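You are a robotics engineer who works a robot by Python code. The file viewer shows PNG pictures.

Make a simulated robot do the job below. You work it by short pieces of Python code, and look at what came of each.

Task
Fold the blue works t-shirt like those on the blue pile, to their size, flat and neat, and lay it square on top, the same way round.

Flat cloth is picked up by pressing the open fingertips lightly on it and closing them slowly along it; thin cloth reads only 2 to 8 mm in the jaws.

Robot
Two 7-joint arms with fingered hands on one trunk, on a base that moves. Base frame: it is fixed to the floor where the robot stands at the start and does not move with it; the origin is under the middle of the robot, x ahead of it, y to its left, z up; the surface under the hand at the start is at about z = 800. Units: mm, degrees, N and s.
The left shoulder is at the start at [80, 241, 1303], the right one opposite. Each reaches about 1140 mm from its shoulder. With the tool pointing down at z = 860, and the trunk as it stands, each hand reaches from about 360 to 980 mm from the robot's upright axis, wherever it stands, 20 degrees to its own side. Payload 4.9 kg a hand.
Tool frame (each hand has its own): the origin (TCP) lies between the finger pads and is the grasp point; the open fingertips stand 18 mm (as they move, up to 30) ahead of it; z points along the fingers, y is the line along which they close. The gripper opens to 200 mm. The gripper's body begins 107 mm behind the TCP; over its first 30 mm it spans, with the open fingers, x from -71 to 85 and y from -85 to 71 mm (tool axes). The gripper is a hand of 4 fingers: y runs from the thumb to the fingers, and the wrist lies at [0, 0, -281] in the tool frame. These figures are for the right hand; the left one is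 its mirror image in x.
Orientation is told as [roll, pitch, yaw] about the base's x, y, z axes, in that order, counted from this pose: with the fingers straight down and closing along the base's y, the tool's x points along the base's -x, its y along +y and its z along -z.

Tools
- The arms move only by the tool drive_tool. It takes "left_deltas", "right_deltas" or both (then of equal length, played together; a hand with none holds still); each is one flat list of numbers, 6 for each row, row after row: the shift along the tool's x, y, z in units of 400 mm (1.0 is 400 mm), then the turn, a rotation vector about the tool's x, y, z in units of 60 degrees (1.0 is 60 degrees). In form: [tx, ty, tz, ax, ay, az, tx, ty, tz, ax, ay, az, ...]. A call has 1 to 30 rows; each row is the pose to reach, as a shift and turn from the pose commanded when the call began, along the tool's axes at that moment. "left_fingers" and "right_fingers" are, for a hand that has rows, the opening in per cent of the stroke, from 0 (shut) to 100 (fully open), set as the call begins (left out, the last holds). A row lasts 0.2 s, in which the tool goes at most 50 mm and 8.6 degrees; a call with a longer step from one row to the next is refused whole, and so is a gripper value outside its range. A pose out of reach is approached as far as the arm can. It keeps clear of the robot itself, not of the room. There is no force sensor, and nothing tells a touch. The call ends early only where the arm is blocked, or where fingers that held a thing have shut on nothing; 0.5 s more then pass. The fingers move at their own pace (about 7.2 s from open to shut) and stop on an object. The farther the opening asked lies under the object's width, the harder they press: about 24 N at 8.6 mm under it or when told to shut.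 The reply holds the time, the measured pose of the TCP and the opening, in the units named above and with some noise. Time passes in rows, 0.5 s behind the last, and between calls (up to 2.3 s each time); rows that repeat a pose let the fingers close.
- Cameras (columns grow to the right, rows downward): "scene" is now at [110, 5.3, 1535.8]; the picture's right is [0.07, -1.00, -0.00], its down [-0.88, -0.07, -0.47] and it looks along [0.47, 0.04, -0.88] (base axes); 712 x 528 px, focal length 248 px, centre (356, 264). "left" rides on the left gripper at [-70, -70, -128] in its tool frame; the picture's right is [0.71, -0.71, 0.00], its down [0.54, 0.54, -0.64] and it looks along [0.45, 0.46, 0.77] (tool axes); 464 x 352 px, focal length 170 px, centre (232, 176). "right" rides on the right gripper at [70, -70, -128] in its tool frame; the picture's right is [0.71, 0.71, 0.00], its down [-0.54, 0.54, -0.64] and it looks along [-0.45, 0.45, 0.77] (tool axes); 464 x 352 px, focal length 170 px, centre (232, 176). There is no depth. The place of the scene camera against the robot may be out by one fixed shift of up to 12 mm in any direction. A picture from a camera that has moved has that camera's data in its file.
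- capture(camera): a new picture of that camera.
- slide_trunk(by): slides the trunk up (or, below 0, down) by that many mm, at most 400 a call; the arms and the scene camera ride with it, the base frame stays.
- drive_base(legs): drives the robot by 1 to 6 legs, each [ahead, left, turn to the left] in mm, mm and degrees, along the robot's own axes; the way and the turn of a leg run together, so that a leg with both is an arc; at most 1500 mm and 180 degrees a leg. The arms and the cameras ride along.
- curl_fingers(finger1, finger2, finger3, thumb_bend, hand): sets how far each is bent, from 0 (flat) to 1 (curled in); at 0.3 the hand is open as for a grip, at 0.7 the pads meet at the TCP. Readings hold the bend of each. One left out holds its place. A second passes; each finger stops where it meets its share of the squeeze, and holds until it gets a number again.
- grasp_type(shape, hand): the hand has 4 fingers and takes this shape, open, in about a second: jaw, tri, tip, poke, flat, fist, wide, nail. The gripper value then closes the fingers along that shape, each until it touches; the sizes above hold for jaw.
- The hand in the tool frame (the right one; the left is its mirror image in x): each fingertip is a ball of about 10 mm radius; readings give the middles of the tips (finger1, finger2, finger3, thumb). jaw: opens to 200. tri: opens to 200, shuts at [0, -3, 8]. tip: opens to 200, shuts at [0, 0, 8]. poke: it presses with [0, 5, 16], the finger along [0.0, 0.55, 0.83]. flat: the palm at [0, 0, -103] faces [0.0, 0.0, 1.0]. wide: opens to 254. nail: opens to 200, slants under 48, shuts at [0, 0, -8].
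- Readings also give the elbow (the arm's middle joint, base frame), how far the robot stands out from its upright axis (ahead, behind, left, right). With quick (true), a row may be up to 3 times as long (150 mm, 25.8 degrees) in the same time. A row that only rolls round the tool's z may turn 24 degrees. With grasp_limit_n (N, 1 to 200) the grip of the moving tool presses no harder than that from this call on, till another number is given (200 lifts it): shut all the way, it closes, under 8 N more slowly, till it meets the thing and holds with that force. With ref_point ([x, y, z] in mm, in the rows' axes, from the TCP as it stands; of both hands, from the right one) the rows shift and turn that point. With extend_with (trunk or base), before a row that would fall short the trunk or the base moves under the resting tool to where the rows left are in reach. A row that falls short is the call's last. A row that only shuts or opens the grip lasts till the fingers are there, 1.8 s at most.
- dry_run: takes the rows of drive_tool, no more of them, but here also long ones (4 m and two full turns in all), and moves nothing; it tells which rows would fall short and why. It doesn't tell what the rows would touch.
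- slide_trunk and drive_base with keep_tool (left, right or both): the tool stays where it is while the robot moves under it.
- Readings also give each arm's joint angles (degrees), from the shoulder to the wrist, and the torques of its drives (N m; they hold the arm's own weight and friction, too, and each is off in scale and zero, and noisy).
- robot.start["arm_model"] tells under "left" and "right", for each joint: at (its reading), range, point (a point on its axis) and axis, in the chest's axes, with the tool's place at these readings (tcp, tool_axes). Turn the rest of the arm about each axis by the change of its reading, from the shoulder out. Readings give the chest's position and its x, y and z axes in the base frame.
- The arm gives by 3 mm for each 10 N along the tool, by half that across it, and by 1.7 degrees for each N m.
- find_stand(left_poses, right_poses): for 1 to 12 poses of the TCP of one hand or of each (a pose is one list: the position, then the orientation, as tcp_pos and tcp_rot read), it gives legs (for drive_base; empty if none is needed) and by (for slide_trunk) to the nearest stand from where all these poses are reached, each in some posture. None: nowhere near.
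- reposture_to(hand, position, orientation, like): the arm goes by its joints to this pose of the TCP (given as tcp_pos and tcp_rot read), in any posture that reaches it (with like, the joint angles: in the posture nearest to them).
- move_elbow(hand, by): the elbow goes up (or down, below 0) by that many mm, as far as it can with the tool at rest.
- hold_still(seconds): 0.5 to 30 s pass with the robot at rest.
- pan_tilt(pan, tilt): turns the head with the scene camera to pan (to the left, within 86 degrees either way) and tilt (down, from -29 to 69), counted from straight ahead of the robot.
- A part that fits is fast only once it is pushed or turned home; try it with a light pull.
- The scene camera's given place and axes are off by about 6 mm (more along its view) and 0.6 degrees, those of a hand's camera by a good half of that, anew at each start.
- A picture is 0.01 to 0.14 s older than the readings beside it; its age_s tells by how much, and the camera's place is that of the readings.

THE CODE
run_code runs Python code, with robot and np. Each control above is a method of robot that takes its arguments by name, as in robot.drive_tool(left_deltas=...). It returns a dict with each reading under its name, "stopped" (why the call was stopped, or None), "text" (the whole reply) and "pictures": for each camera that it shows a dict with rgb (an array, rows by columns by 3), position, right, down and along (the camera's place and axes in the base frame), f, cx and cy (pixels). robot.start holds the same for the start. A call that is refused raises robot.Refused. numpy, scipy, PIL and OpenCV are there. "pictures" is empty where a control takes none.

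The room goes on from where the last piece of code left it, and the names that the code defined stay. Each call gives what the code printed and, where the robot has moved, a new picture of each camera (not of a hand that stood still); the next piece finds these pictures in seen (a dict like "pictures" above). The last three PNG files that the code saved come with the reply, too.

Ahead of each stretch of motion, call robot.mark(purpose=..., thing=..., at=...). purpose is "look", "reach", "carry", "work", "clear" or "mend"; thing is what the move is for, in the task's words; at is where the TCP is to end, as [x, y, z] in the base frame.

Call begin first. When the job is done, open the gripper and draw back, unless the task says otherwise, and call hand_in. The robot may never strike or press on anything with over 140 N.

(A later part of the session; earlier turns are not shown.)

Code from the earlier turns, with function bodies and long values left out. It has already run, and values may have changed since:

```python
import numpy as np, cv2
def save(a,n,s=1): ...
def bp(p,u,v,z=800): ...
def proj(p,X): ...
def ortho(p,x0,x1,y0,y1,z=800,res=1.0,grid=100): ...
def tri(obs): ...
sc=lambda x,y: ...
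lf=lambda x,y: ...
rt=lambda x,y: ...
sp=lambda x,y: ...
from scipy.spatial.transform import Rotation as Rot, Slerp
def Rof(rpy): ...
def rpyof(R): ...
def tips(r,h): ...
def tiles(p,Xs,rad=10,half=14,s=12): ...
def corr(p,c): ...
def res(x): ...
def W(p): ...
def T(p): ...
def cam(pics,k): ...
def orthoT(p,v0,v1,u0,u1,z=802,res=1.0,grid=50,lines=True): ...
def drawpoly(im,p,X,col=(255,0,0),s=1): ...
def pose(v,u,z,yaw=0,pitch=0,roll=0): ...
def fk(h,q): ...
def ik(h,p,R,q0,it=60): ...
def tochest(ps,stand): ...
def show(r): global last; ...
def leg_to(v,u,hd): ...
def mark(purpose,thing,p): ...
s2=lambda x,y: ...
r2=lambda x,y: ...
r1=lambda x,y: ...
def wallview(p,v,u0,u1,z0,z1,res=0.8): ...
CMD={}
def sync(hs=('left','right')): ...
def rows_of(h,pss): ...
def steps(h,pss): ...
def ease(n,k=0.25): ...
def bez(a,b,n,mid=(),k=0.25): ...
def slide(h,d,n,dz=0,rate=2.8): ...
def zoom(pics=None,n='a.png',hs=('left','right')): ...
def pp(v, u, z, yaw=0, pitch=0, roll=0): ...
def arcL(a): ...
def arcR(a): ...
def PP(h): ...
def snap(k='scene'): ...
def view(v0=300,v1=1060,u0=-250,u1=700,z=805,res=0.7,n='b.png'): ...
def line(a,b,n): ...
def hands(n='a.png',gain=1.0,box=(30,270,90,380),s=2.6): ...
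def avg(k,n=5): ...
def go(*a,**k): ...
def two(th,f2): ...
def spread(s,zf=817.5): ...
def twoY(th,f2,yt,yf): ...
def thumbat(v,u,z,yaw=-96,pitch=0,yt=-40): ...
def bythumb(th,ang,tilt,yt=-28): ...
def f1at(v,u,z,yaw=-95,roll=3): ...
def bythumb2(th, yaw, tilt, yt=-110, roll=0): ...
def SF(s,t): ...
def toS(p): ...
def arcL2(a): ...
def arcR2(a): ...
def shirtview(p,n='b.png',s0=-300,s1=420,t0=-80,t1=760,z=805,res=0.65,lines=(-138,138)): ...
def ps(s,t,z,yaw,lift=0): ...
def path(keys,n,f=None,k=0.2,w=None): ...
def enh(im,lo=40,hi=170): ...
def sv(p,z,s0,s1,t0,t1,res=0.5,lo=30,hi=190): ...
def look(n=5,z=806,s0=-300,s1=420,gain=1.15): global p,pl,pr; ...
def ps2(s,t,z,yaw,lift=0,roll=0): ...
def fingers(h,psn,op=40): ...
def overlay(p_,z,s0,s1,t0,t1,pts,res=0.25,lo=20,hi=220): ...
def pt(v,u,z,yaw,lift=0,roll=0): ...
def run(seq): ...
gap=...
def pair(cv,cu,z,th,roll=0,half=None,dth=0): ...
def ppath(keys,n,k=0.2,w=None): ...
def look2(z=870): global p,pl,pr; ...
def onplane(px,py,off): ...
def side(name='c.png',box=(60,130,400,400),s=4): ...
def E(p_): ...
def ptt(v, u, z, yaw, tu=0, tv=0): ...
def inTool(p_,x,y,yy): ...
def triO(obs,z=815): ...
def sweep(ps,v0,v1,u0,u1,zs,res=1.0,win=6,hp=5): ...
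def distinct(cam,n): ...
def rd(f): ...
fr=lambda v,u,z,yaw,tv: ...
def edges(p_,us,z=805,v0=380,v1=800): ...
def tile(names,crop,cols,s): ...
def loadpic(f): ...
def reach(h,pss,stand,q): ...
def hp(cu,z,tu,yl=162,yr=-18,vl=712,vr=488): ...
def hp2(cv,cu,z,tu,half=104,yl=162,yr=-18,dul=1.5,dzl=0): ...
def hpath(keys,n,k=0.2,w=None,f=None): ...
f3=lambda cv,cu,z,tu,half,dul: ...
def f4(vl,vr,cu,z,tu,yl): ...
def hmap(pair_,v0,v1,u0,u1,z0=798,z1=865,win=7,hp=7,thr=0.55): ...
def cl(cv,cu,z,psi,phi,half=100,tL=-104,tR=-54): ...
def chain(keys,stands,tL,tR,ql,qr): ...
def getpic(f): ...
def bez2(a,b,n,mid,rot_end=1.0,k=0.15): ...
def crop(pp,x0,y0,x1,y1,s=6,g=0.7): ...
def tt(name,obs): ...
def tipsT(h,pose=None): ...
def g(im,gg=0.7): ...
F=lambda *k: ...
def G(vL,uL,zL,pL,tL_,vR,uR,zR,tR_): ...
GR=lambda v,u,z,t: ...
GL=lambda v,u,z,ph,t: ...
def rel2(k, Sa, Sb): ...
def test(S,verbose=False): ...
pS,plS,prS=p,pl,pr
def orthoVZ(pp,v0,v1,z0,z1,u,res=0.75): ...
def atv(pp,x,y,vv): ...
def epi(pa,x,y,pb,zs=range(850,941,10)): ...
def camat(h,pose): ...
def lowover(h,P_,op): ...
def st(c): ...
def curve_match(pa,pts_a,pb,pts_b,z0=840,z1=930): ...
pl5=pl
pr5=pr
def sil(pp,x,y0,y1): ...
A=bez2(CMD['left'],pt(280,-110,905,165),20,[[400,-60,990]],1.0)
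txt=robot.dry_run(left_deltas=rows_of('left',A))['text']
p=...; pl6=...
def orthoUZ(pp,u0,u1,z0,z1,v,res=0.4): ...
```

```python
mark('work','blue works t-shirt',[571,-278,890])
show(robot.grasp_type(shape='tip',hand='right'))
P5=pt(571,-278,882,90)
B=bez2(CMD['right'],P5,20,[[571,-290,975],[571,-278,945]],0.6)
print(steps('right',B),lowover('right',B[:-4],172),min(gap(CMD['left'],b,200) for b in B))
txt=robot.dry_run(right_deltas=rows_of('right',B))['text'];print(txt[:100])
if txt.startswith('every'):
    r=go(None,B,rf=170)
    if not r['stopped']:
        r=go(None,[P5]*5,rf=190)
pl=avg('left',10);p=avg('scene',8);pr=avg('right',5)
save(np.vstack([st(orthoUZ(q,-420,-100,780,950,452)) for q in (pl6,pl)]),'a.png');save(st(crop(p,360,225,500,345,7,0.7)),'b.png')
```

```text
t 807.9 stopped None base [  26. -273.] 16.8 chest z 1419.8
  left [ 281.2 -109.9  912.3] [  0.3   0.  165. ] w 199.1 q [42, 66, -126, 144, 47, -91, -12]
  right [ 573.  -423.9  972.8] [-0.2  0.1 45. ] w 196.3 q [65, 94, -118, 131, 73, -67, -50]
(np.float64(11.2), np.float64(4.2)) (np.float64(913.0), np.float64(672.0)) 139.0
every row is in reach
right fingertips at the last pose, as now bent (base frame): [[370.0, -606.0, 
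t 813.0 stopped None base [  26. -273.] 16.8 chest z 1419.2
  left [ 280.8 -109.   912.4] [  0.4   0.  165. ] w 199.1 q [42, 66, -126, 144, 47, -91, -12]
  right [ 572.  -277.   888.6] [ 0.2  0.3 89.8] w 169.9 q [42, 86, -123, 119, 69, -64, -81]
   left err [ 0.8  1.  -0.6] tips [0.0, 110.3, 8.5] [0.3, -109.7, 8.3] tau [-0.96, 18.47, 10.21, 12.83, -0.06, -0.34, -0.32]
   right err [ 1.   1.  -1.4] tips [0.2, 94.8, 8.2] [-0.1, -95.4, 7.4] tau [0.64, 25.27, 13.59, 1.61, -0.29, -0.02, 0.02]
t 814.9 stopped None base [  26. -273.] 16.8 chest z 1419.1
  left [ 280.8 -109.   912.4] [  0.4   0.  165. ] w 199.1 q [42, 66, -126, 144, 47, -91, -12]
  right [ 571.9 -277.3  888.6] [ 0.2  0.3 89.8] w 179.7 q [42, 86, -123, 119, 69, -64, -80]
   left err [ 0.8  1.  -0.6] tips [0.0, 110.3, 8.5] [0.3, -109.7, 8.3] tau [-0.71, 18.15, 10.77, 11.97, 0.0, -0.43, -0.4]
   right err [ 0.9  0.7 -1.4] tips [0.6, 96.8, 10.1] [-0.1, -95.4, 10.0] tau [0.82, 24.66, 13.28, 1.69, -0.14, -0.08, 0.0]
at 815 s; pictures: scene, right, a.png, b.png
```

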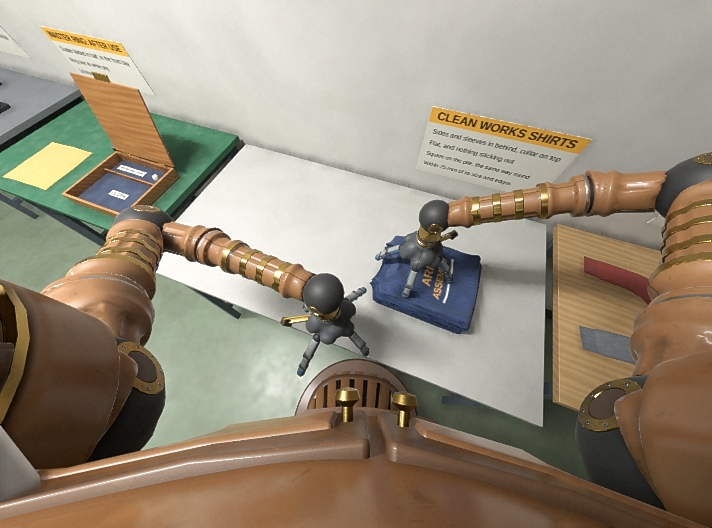

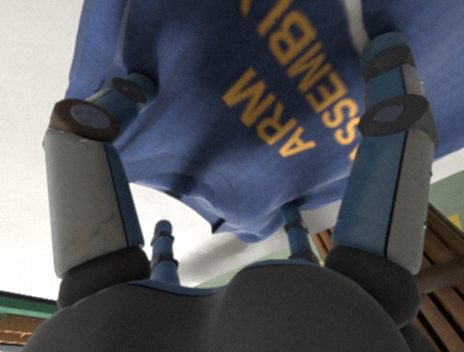

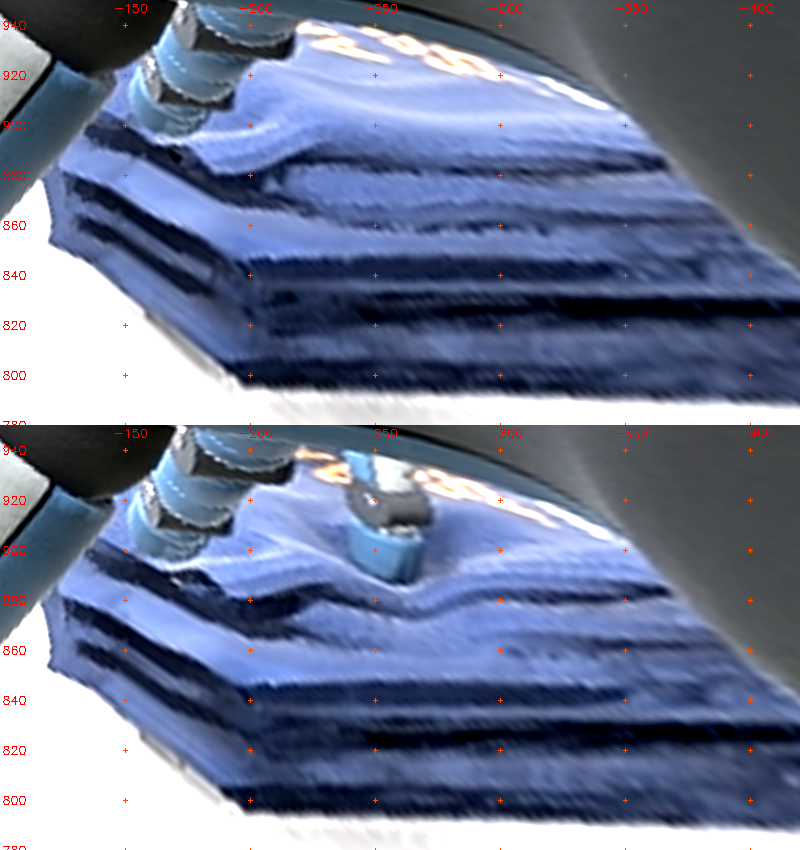

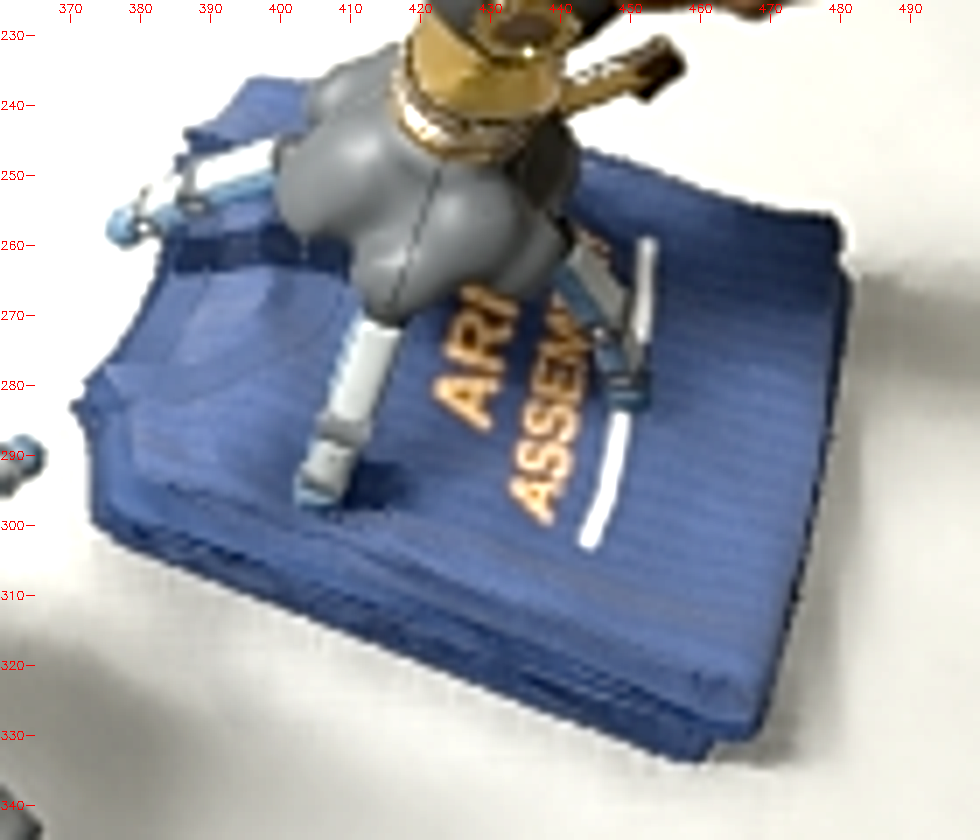

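```python
mark('clear','blue works t-shirt',[400,-640,1018])
Pu=pt(571,-279,935,90)
B=[P5]+bez2(P5,pt(400,-640,1010,40),27,[[571,-278,1010],[540,-420,1040]],1.0,k=0.2)
# keep the hand's turn for after the lift
B=[(b[0],P5[1]) if i<6 else b for i,b in enumerate(B)]
sl=Slerp([0,1],Rot.from_matrix([P5[1],pt(400,-640,1010,40)[1]]));e=np.r_[np.zeros(6),ease(len(B)-6,0.3)]
B=[(b[0],sl(min(t,1)).as_matrix()) for b,t in zip(B,e)]
print(steps('right',B),[T(b[0]).round().tolist() for b in B[:8]],min(gap(CMD['left'],b,200) for b in B))
txt=robot.dry_run(right_deltas=rows_of('right',B))['text'];print(txt[:100])
if txt.startswith('every'):
    r=go(None,B,rf=172)
    pl=avg('left',10);p=avg('scene',10);pr=avg('right',8)
    save(np.vstack([st(orthoUZ(q,-420,-100,780,950,452)) for q in (pl6,pl)]),'a.png');save(st(crop(p,360,225,500,345,7,0.7)),'b.png');save(g(pr['rgb']),'c.png',2)
```

```text
(np.float64(20.8), np.float64(3.0)) [[571.0, -278.0, 890.0], [571.0, -278.0, 894.0], [571.0, -278.0, 902.0], [571.0, -280.0, 913.0], [570.0, -284.0, 928.0], [568.0, -291.0, 946.0], [564.0, -303.0, 963.0], [560.0, -317.0, 977.0]] 140.0
right hand would fall short: row 19, 20, 21, 22, 23, 24, 25, 26, 27, 28 (row 19: joint 4 at its end
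at 815 s; pictures: scene
```

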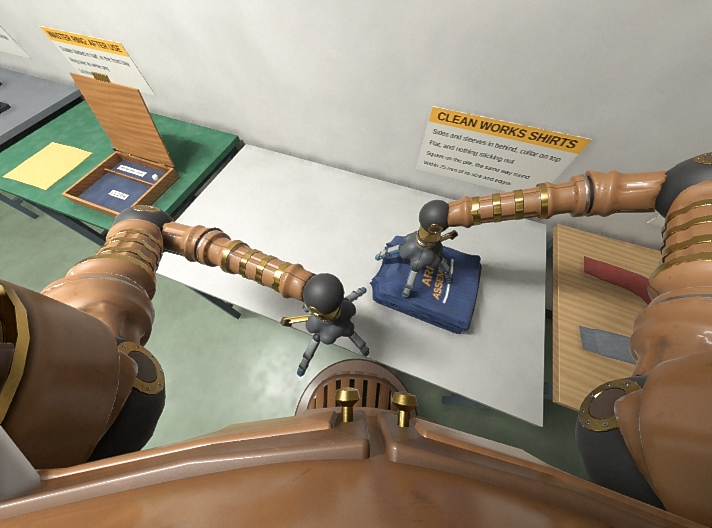

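```python
end=pt(570,-640,1040,45)
mark('clear','blue works t-shirt',[570,-640,1048])
B=[P5]+bez(P5,end,23,[[571,-278,1010],[571,-400,1050]],k=0.2)
sl=Slerp([0,1],Rot.from_matrix([P5[1],end[1]]));e=np.r_[np.zeros(6),ease(len(B)-6,0.3)]
B=[(b[0],sl(min(t,1)).as_matrix()) for b,t in zip(B,e)]
txt=robot.dry_run(right_deltas=rows_of('right',B))['text'];print(steps('right',B),txt[:160])
if txt.startswith('every'):
    r=go(None,B,rf=172)
    pl=avg('left',10);p=avg('scene',10);pr=avg('right',8)
    save(np.vstack([st(orthoUZ(q,-420,-100,780,950,452)) for q in (pl6,pl)]),'a.png');save(st(crop(p,360,225,500,345,7,0.7)),'b.png');save(g(pr['rgb']),'c.png',2)
```

```text
(np.float64(22.8), np.float64(3.3)) every row is in reach
right fingertips at the last pose, as now bent (base frame): [[169.0, -857.0, 1046.0], [248.0, -718.0, 1037.0], [404.0, -758.0, 1047.0], [
t 820.8 stopped None base [  26. -273.] 16.8 chest z 1419.2
  left [ 280.7 -110.   912.2] [  0.3   0.  165. ] w 199.1 q [43, 66, -126, 144, 47, -91, -12]
  right [ 570.8 -639.1 1047.9] [-0.1  0.  45.1] w 172.2 q [93, 107, -115, 131, 87, -60, -84]
   left err [ 0.7  0.  -0.8] tips [0.0, 110.3, 8.5] [0.3, -109.7, 8.3] tau [-1.02, 18.84, 10.84, 12.08, -0.04, -0.33, -0.4]
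   right err [ 0.8  0.9 -0.1] tips [-0.5, 96.1, 8.2] [-0.3, -95.5, 7.7] tau [0.28, 24.22, 12.7, -1.15, -0.02, 0.04, -0.06]
at 821 s; pictures: scene, right, a.png, b.png, c.png
```

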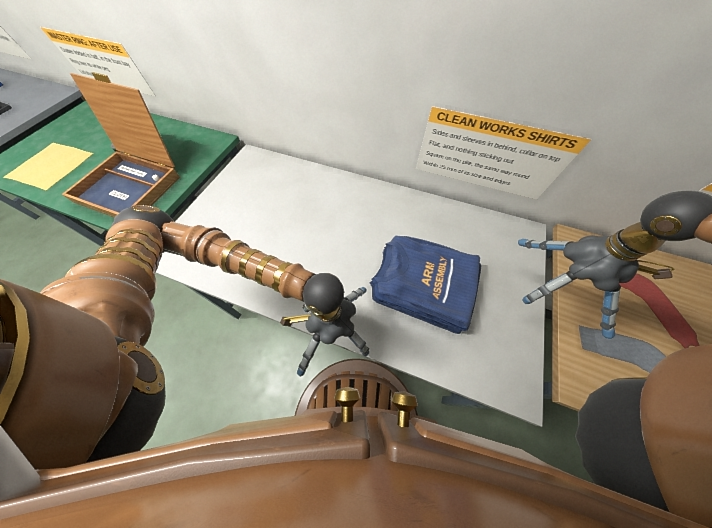

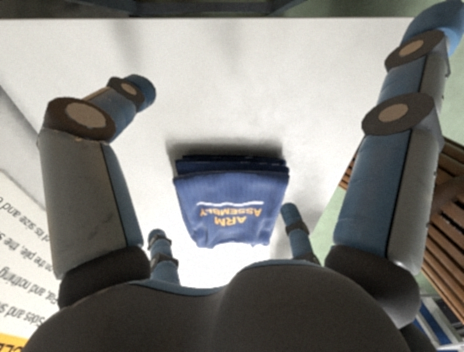

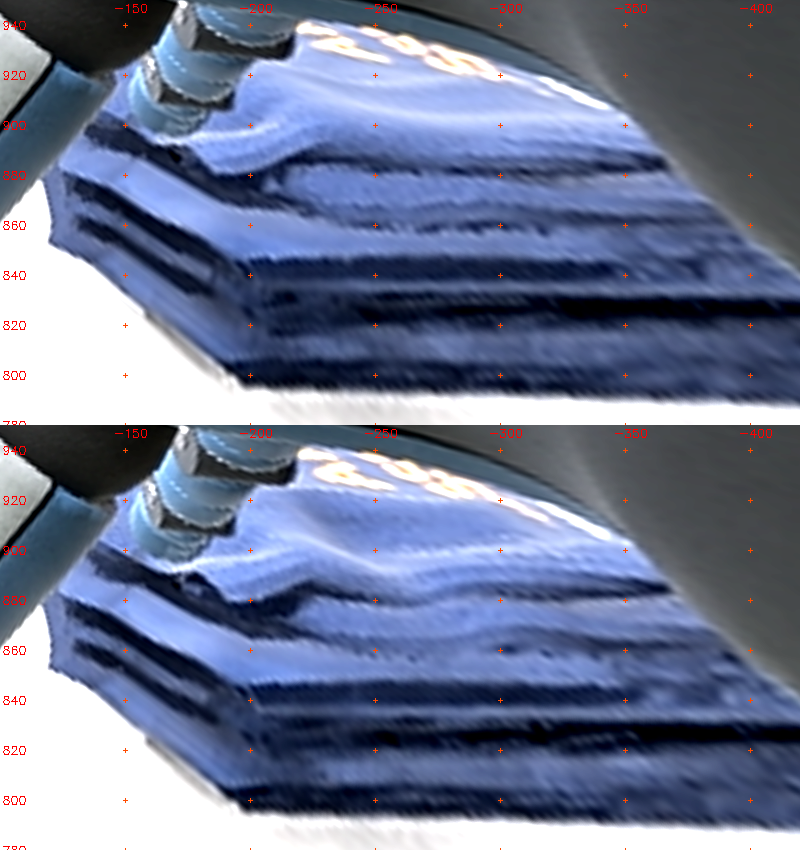

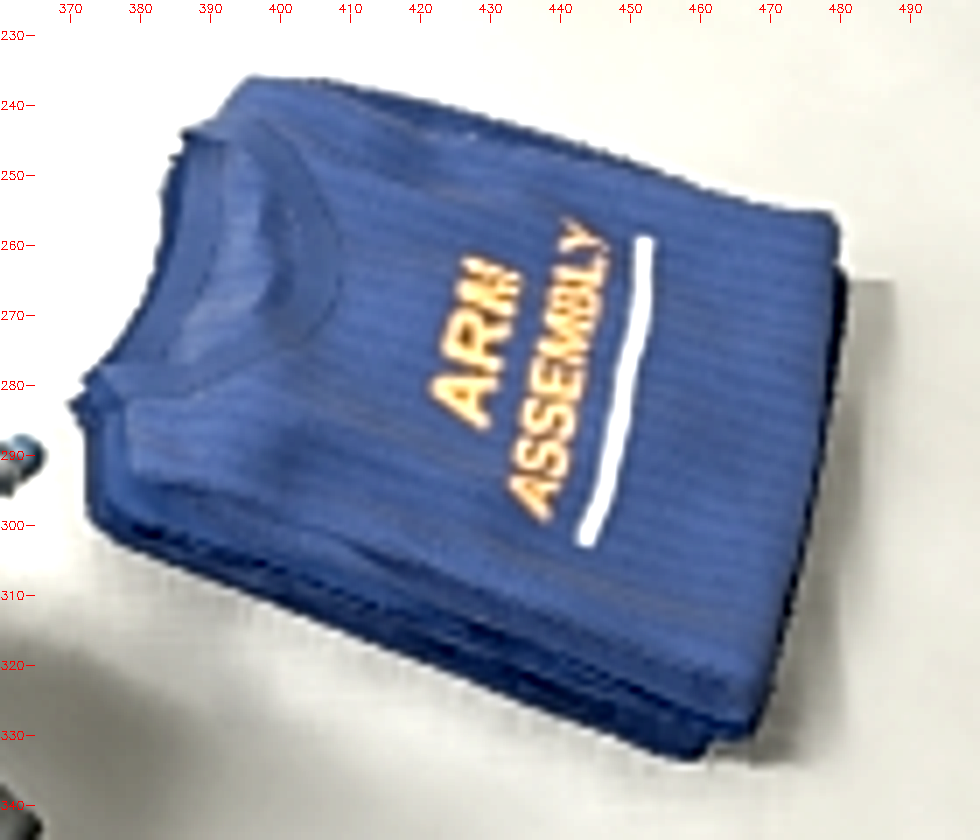

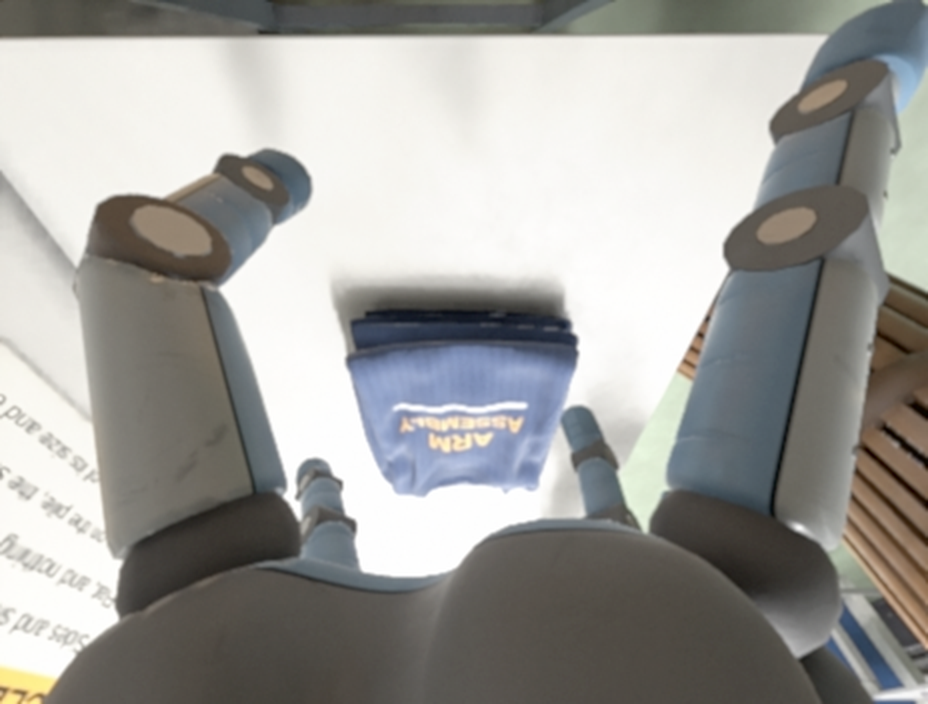

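```python
hmap([p,pr5],440,720,-500,-240,z0=860,z1=905,win=11,thr=0.5)
save(np.hstack([st(orthoT(pS,410,750,-540,-120,850,0.7,grid=50)),st(orthoT(p,410,750,-540,-120,878,0.7,grid=50))]),'a.png')
save(st(crop(pr,160,140,305,260,7,0.7)),'b.png')
```

```text
    -250 -260 -270 -280 -290 -300 -310 -320 -330 -340 -350 -360 -370 -380 -390 -400 -410 -420 -430 -440 -450 -460 -470 -480 -490
710  69  70  72  73  75  75  76  76  76  76  76  76  76  76  77  78   .   .   .   .   .  74  88  89  89
700  69  70  72  74  75  76  76  78  78  78  78  78  77  77  78  79   .   .   .   .   .   .  88  89  89
690  96  99 104  80  84  84  84  83  84  84  84  84  82  81  80  79   .   .   .   .   .   .   .   .   .
680  97 101 104 104   .  89  89  87  86  86  85  85  85  81  79  79  79   .   .   .   .   .   .   .   .
670   .   .   .   .   .   .   .   .  99 100  85  85  84  81  79  79  79  79   .   .   .   .   .  75  75
660   .   .   .   .   .   .   .   .   .  84  84  84  84  81  79  79  79  79   .   .   .   .   .  75  76
650   .   .   .   .   .   .   .   .   .  83  83  83  83  82  80  79  79  79   .   .   .   .   .  75  75
640   .   .   .   .   .   .   .  84  84  83  82  82  82  82  81  81  81  81  81   .   .   .   .  73  73
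630   .   .   .   .   .   .  84  84  85  84  82  82  82  83  83  83  83  83  83   .   .   .   .  73  73
620  79   .   .   .   .  84  85  85  85  84  83  83  83  84  84  84  84  84  84  84  84  85  85  75  73
610   .   .   .   .   .  87  86  85  85  85  84  84  84  84  85  85  85  85  85  85  84  84  84  81  74
600   .   .   .   .  88  88  87  86  85  84  84  84  83  84  84  84  84  84  83  84  83  83  83  83  83
590   .   .   .  86  87  87  86  85  84  83  83  82  82  82  83  83  83  83  82  83  82  81  81  83  83
580   .   .   .   .  85  85  84  84  83  82  81  81  82  82  83  83  83  83  83  83  81  80  80  81  83
570   .   .   .   .  83  83  83  83  82  81  81  81  82  83  84  85  85  85  85  84  82  80  79  78  83
560   .   .   .   .  81  82  82  81  80  79  80  81  82  83  84  85  86  86  86  85  82  80  79  79  81
550   .   .   .   .  80  80  80  79  78  78  79  80  81  82  84  85  85  85  85  85   .  80  79  80  81
540   .   .   .   .   .  79  79  78  78  78  79  80  81  82  83  84  84  84  84  83  80  80  80  79  79
530   .   .   .   .   .  79  78  78  78  78  79  81  81  82  83  83  82  82  82  81  79  79  80  79  71
520  90   .   .   .   .   .  78  78  78  78  80  81  82  82  82  82  81  81  81  80  78  79  79  69  70
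510   .   .   .   .   .   .   .   .   .   .   .  83  83  82  82  81  80  80  79   .   .   .  67  69  69
500   .   .   .   .   .   .   .   .   .   .  85  84  84  83  81  80  79  79  78   .   .   .   .  68  69
490   .   .   .   .   .   .   .   .   .   .  85  84  83  82  81  79  78  78   .   .   .   .   .  68  68
480   .   .   .   .   .   .   .   .   .   .   .   .  83  82  80  78  77   .   .   .   .   .   .  68  67
470   .   .   .   .   .   .   .   .   .   .   .   .   .   .   .   .   .   .   .   .   .   .   .   .  66
460   .   .   .   .   .   .   .   .  62   .   .   .   .   .   .   .   .   .   .   .   .   .   .   .   .
450   .   .   .   .   .   .  78  77  77   .   .   .   .   .   .   .   .   .   .   .   .   .   .   .   .
at 821 s; pictures: a.png, b.png
```

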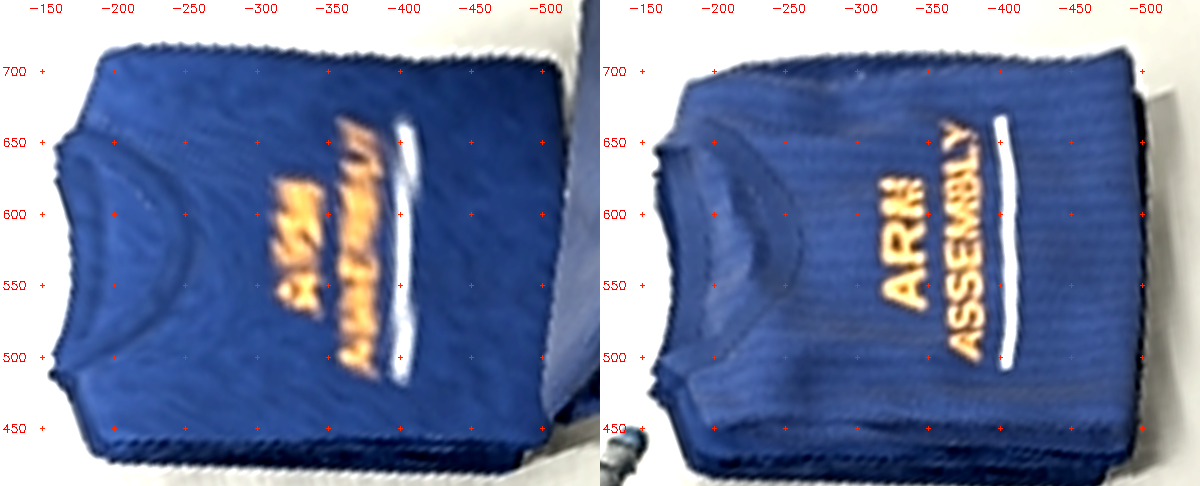

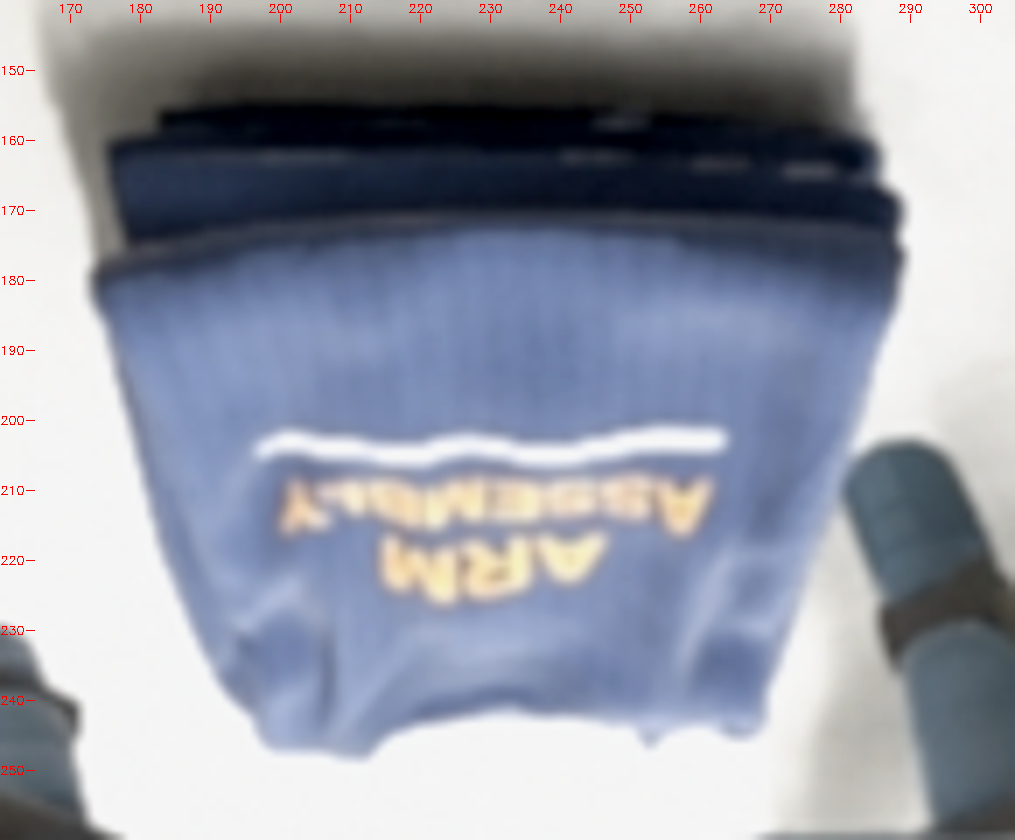

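Request:
hand_in()

```text
Handed in.
```

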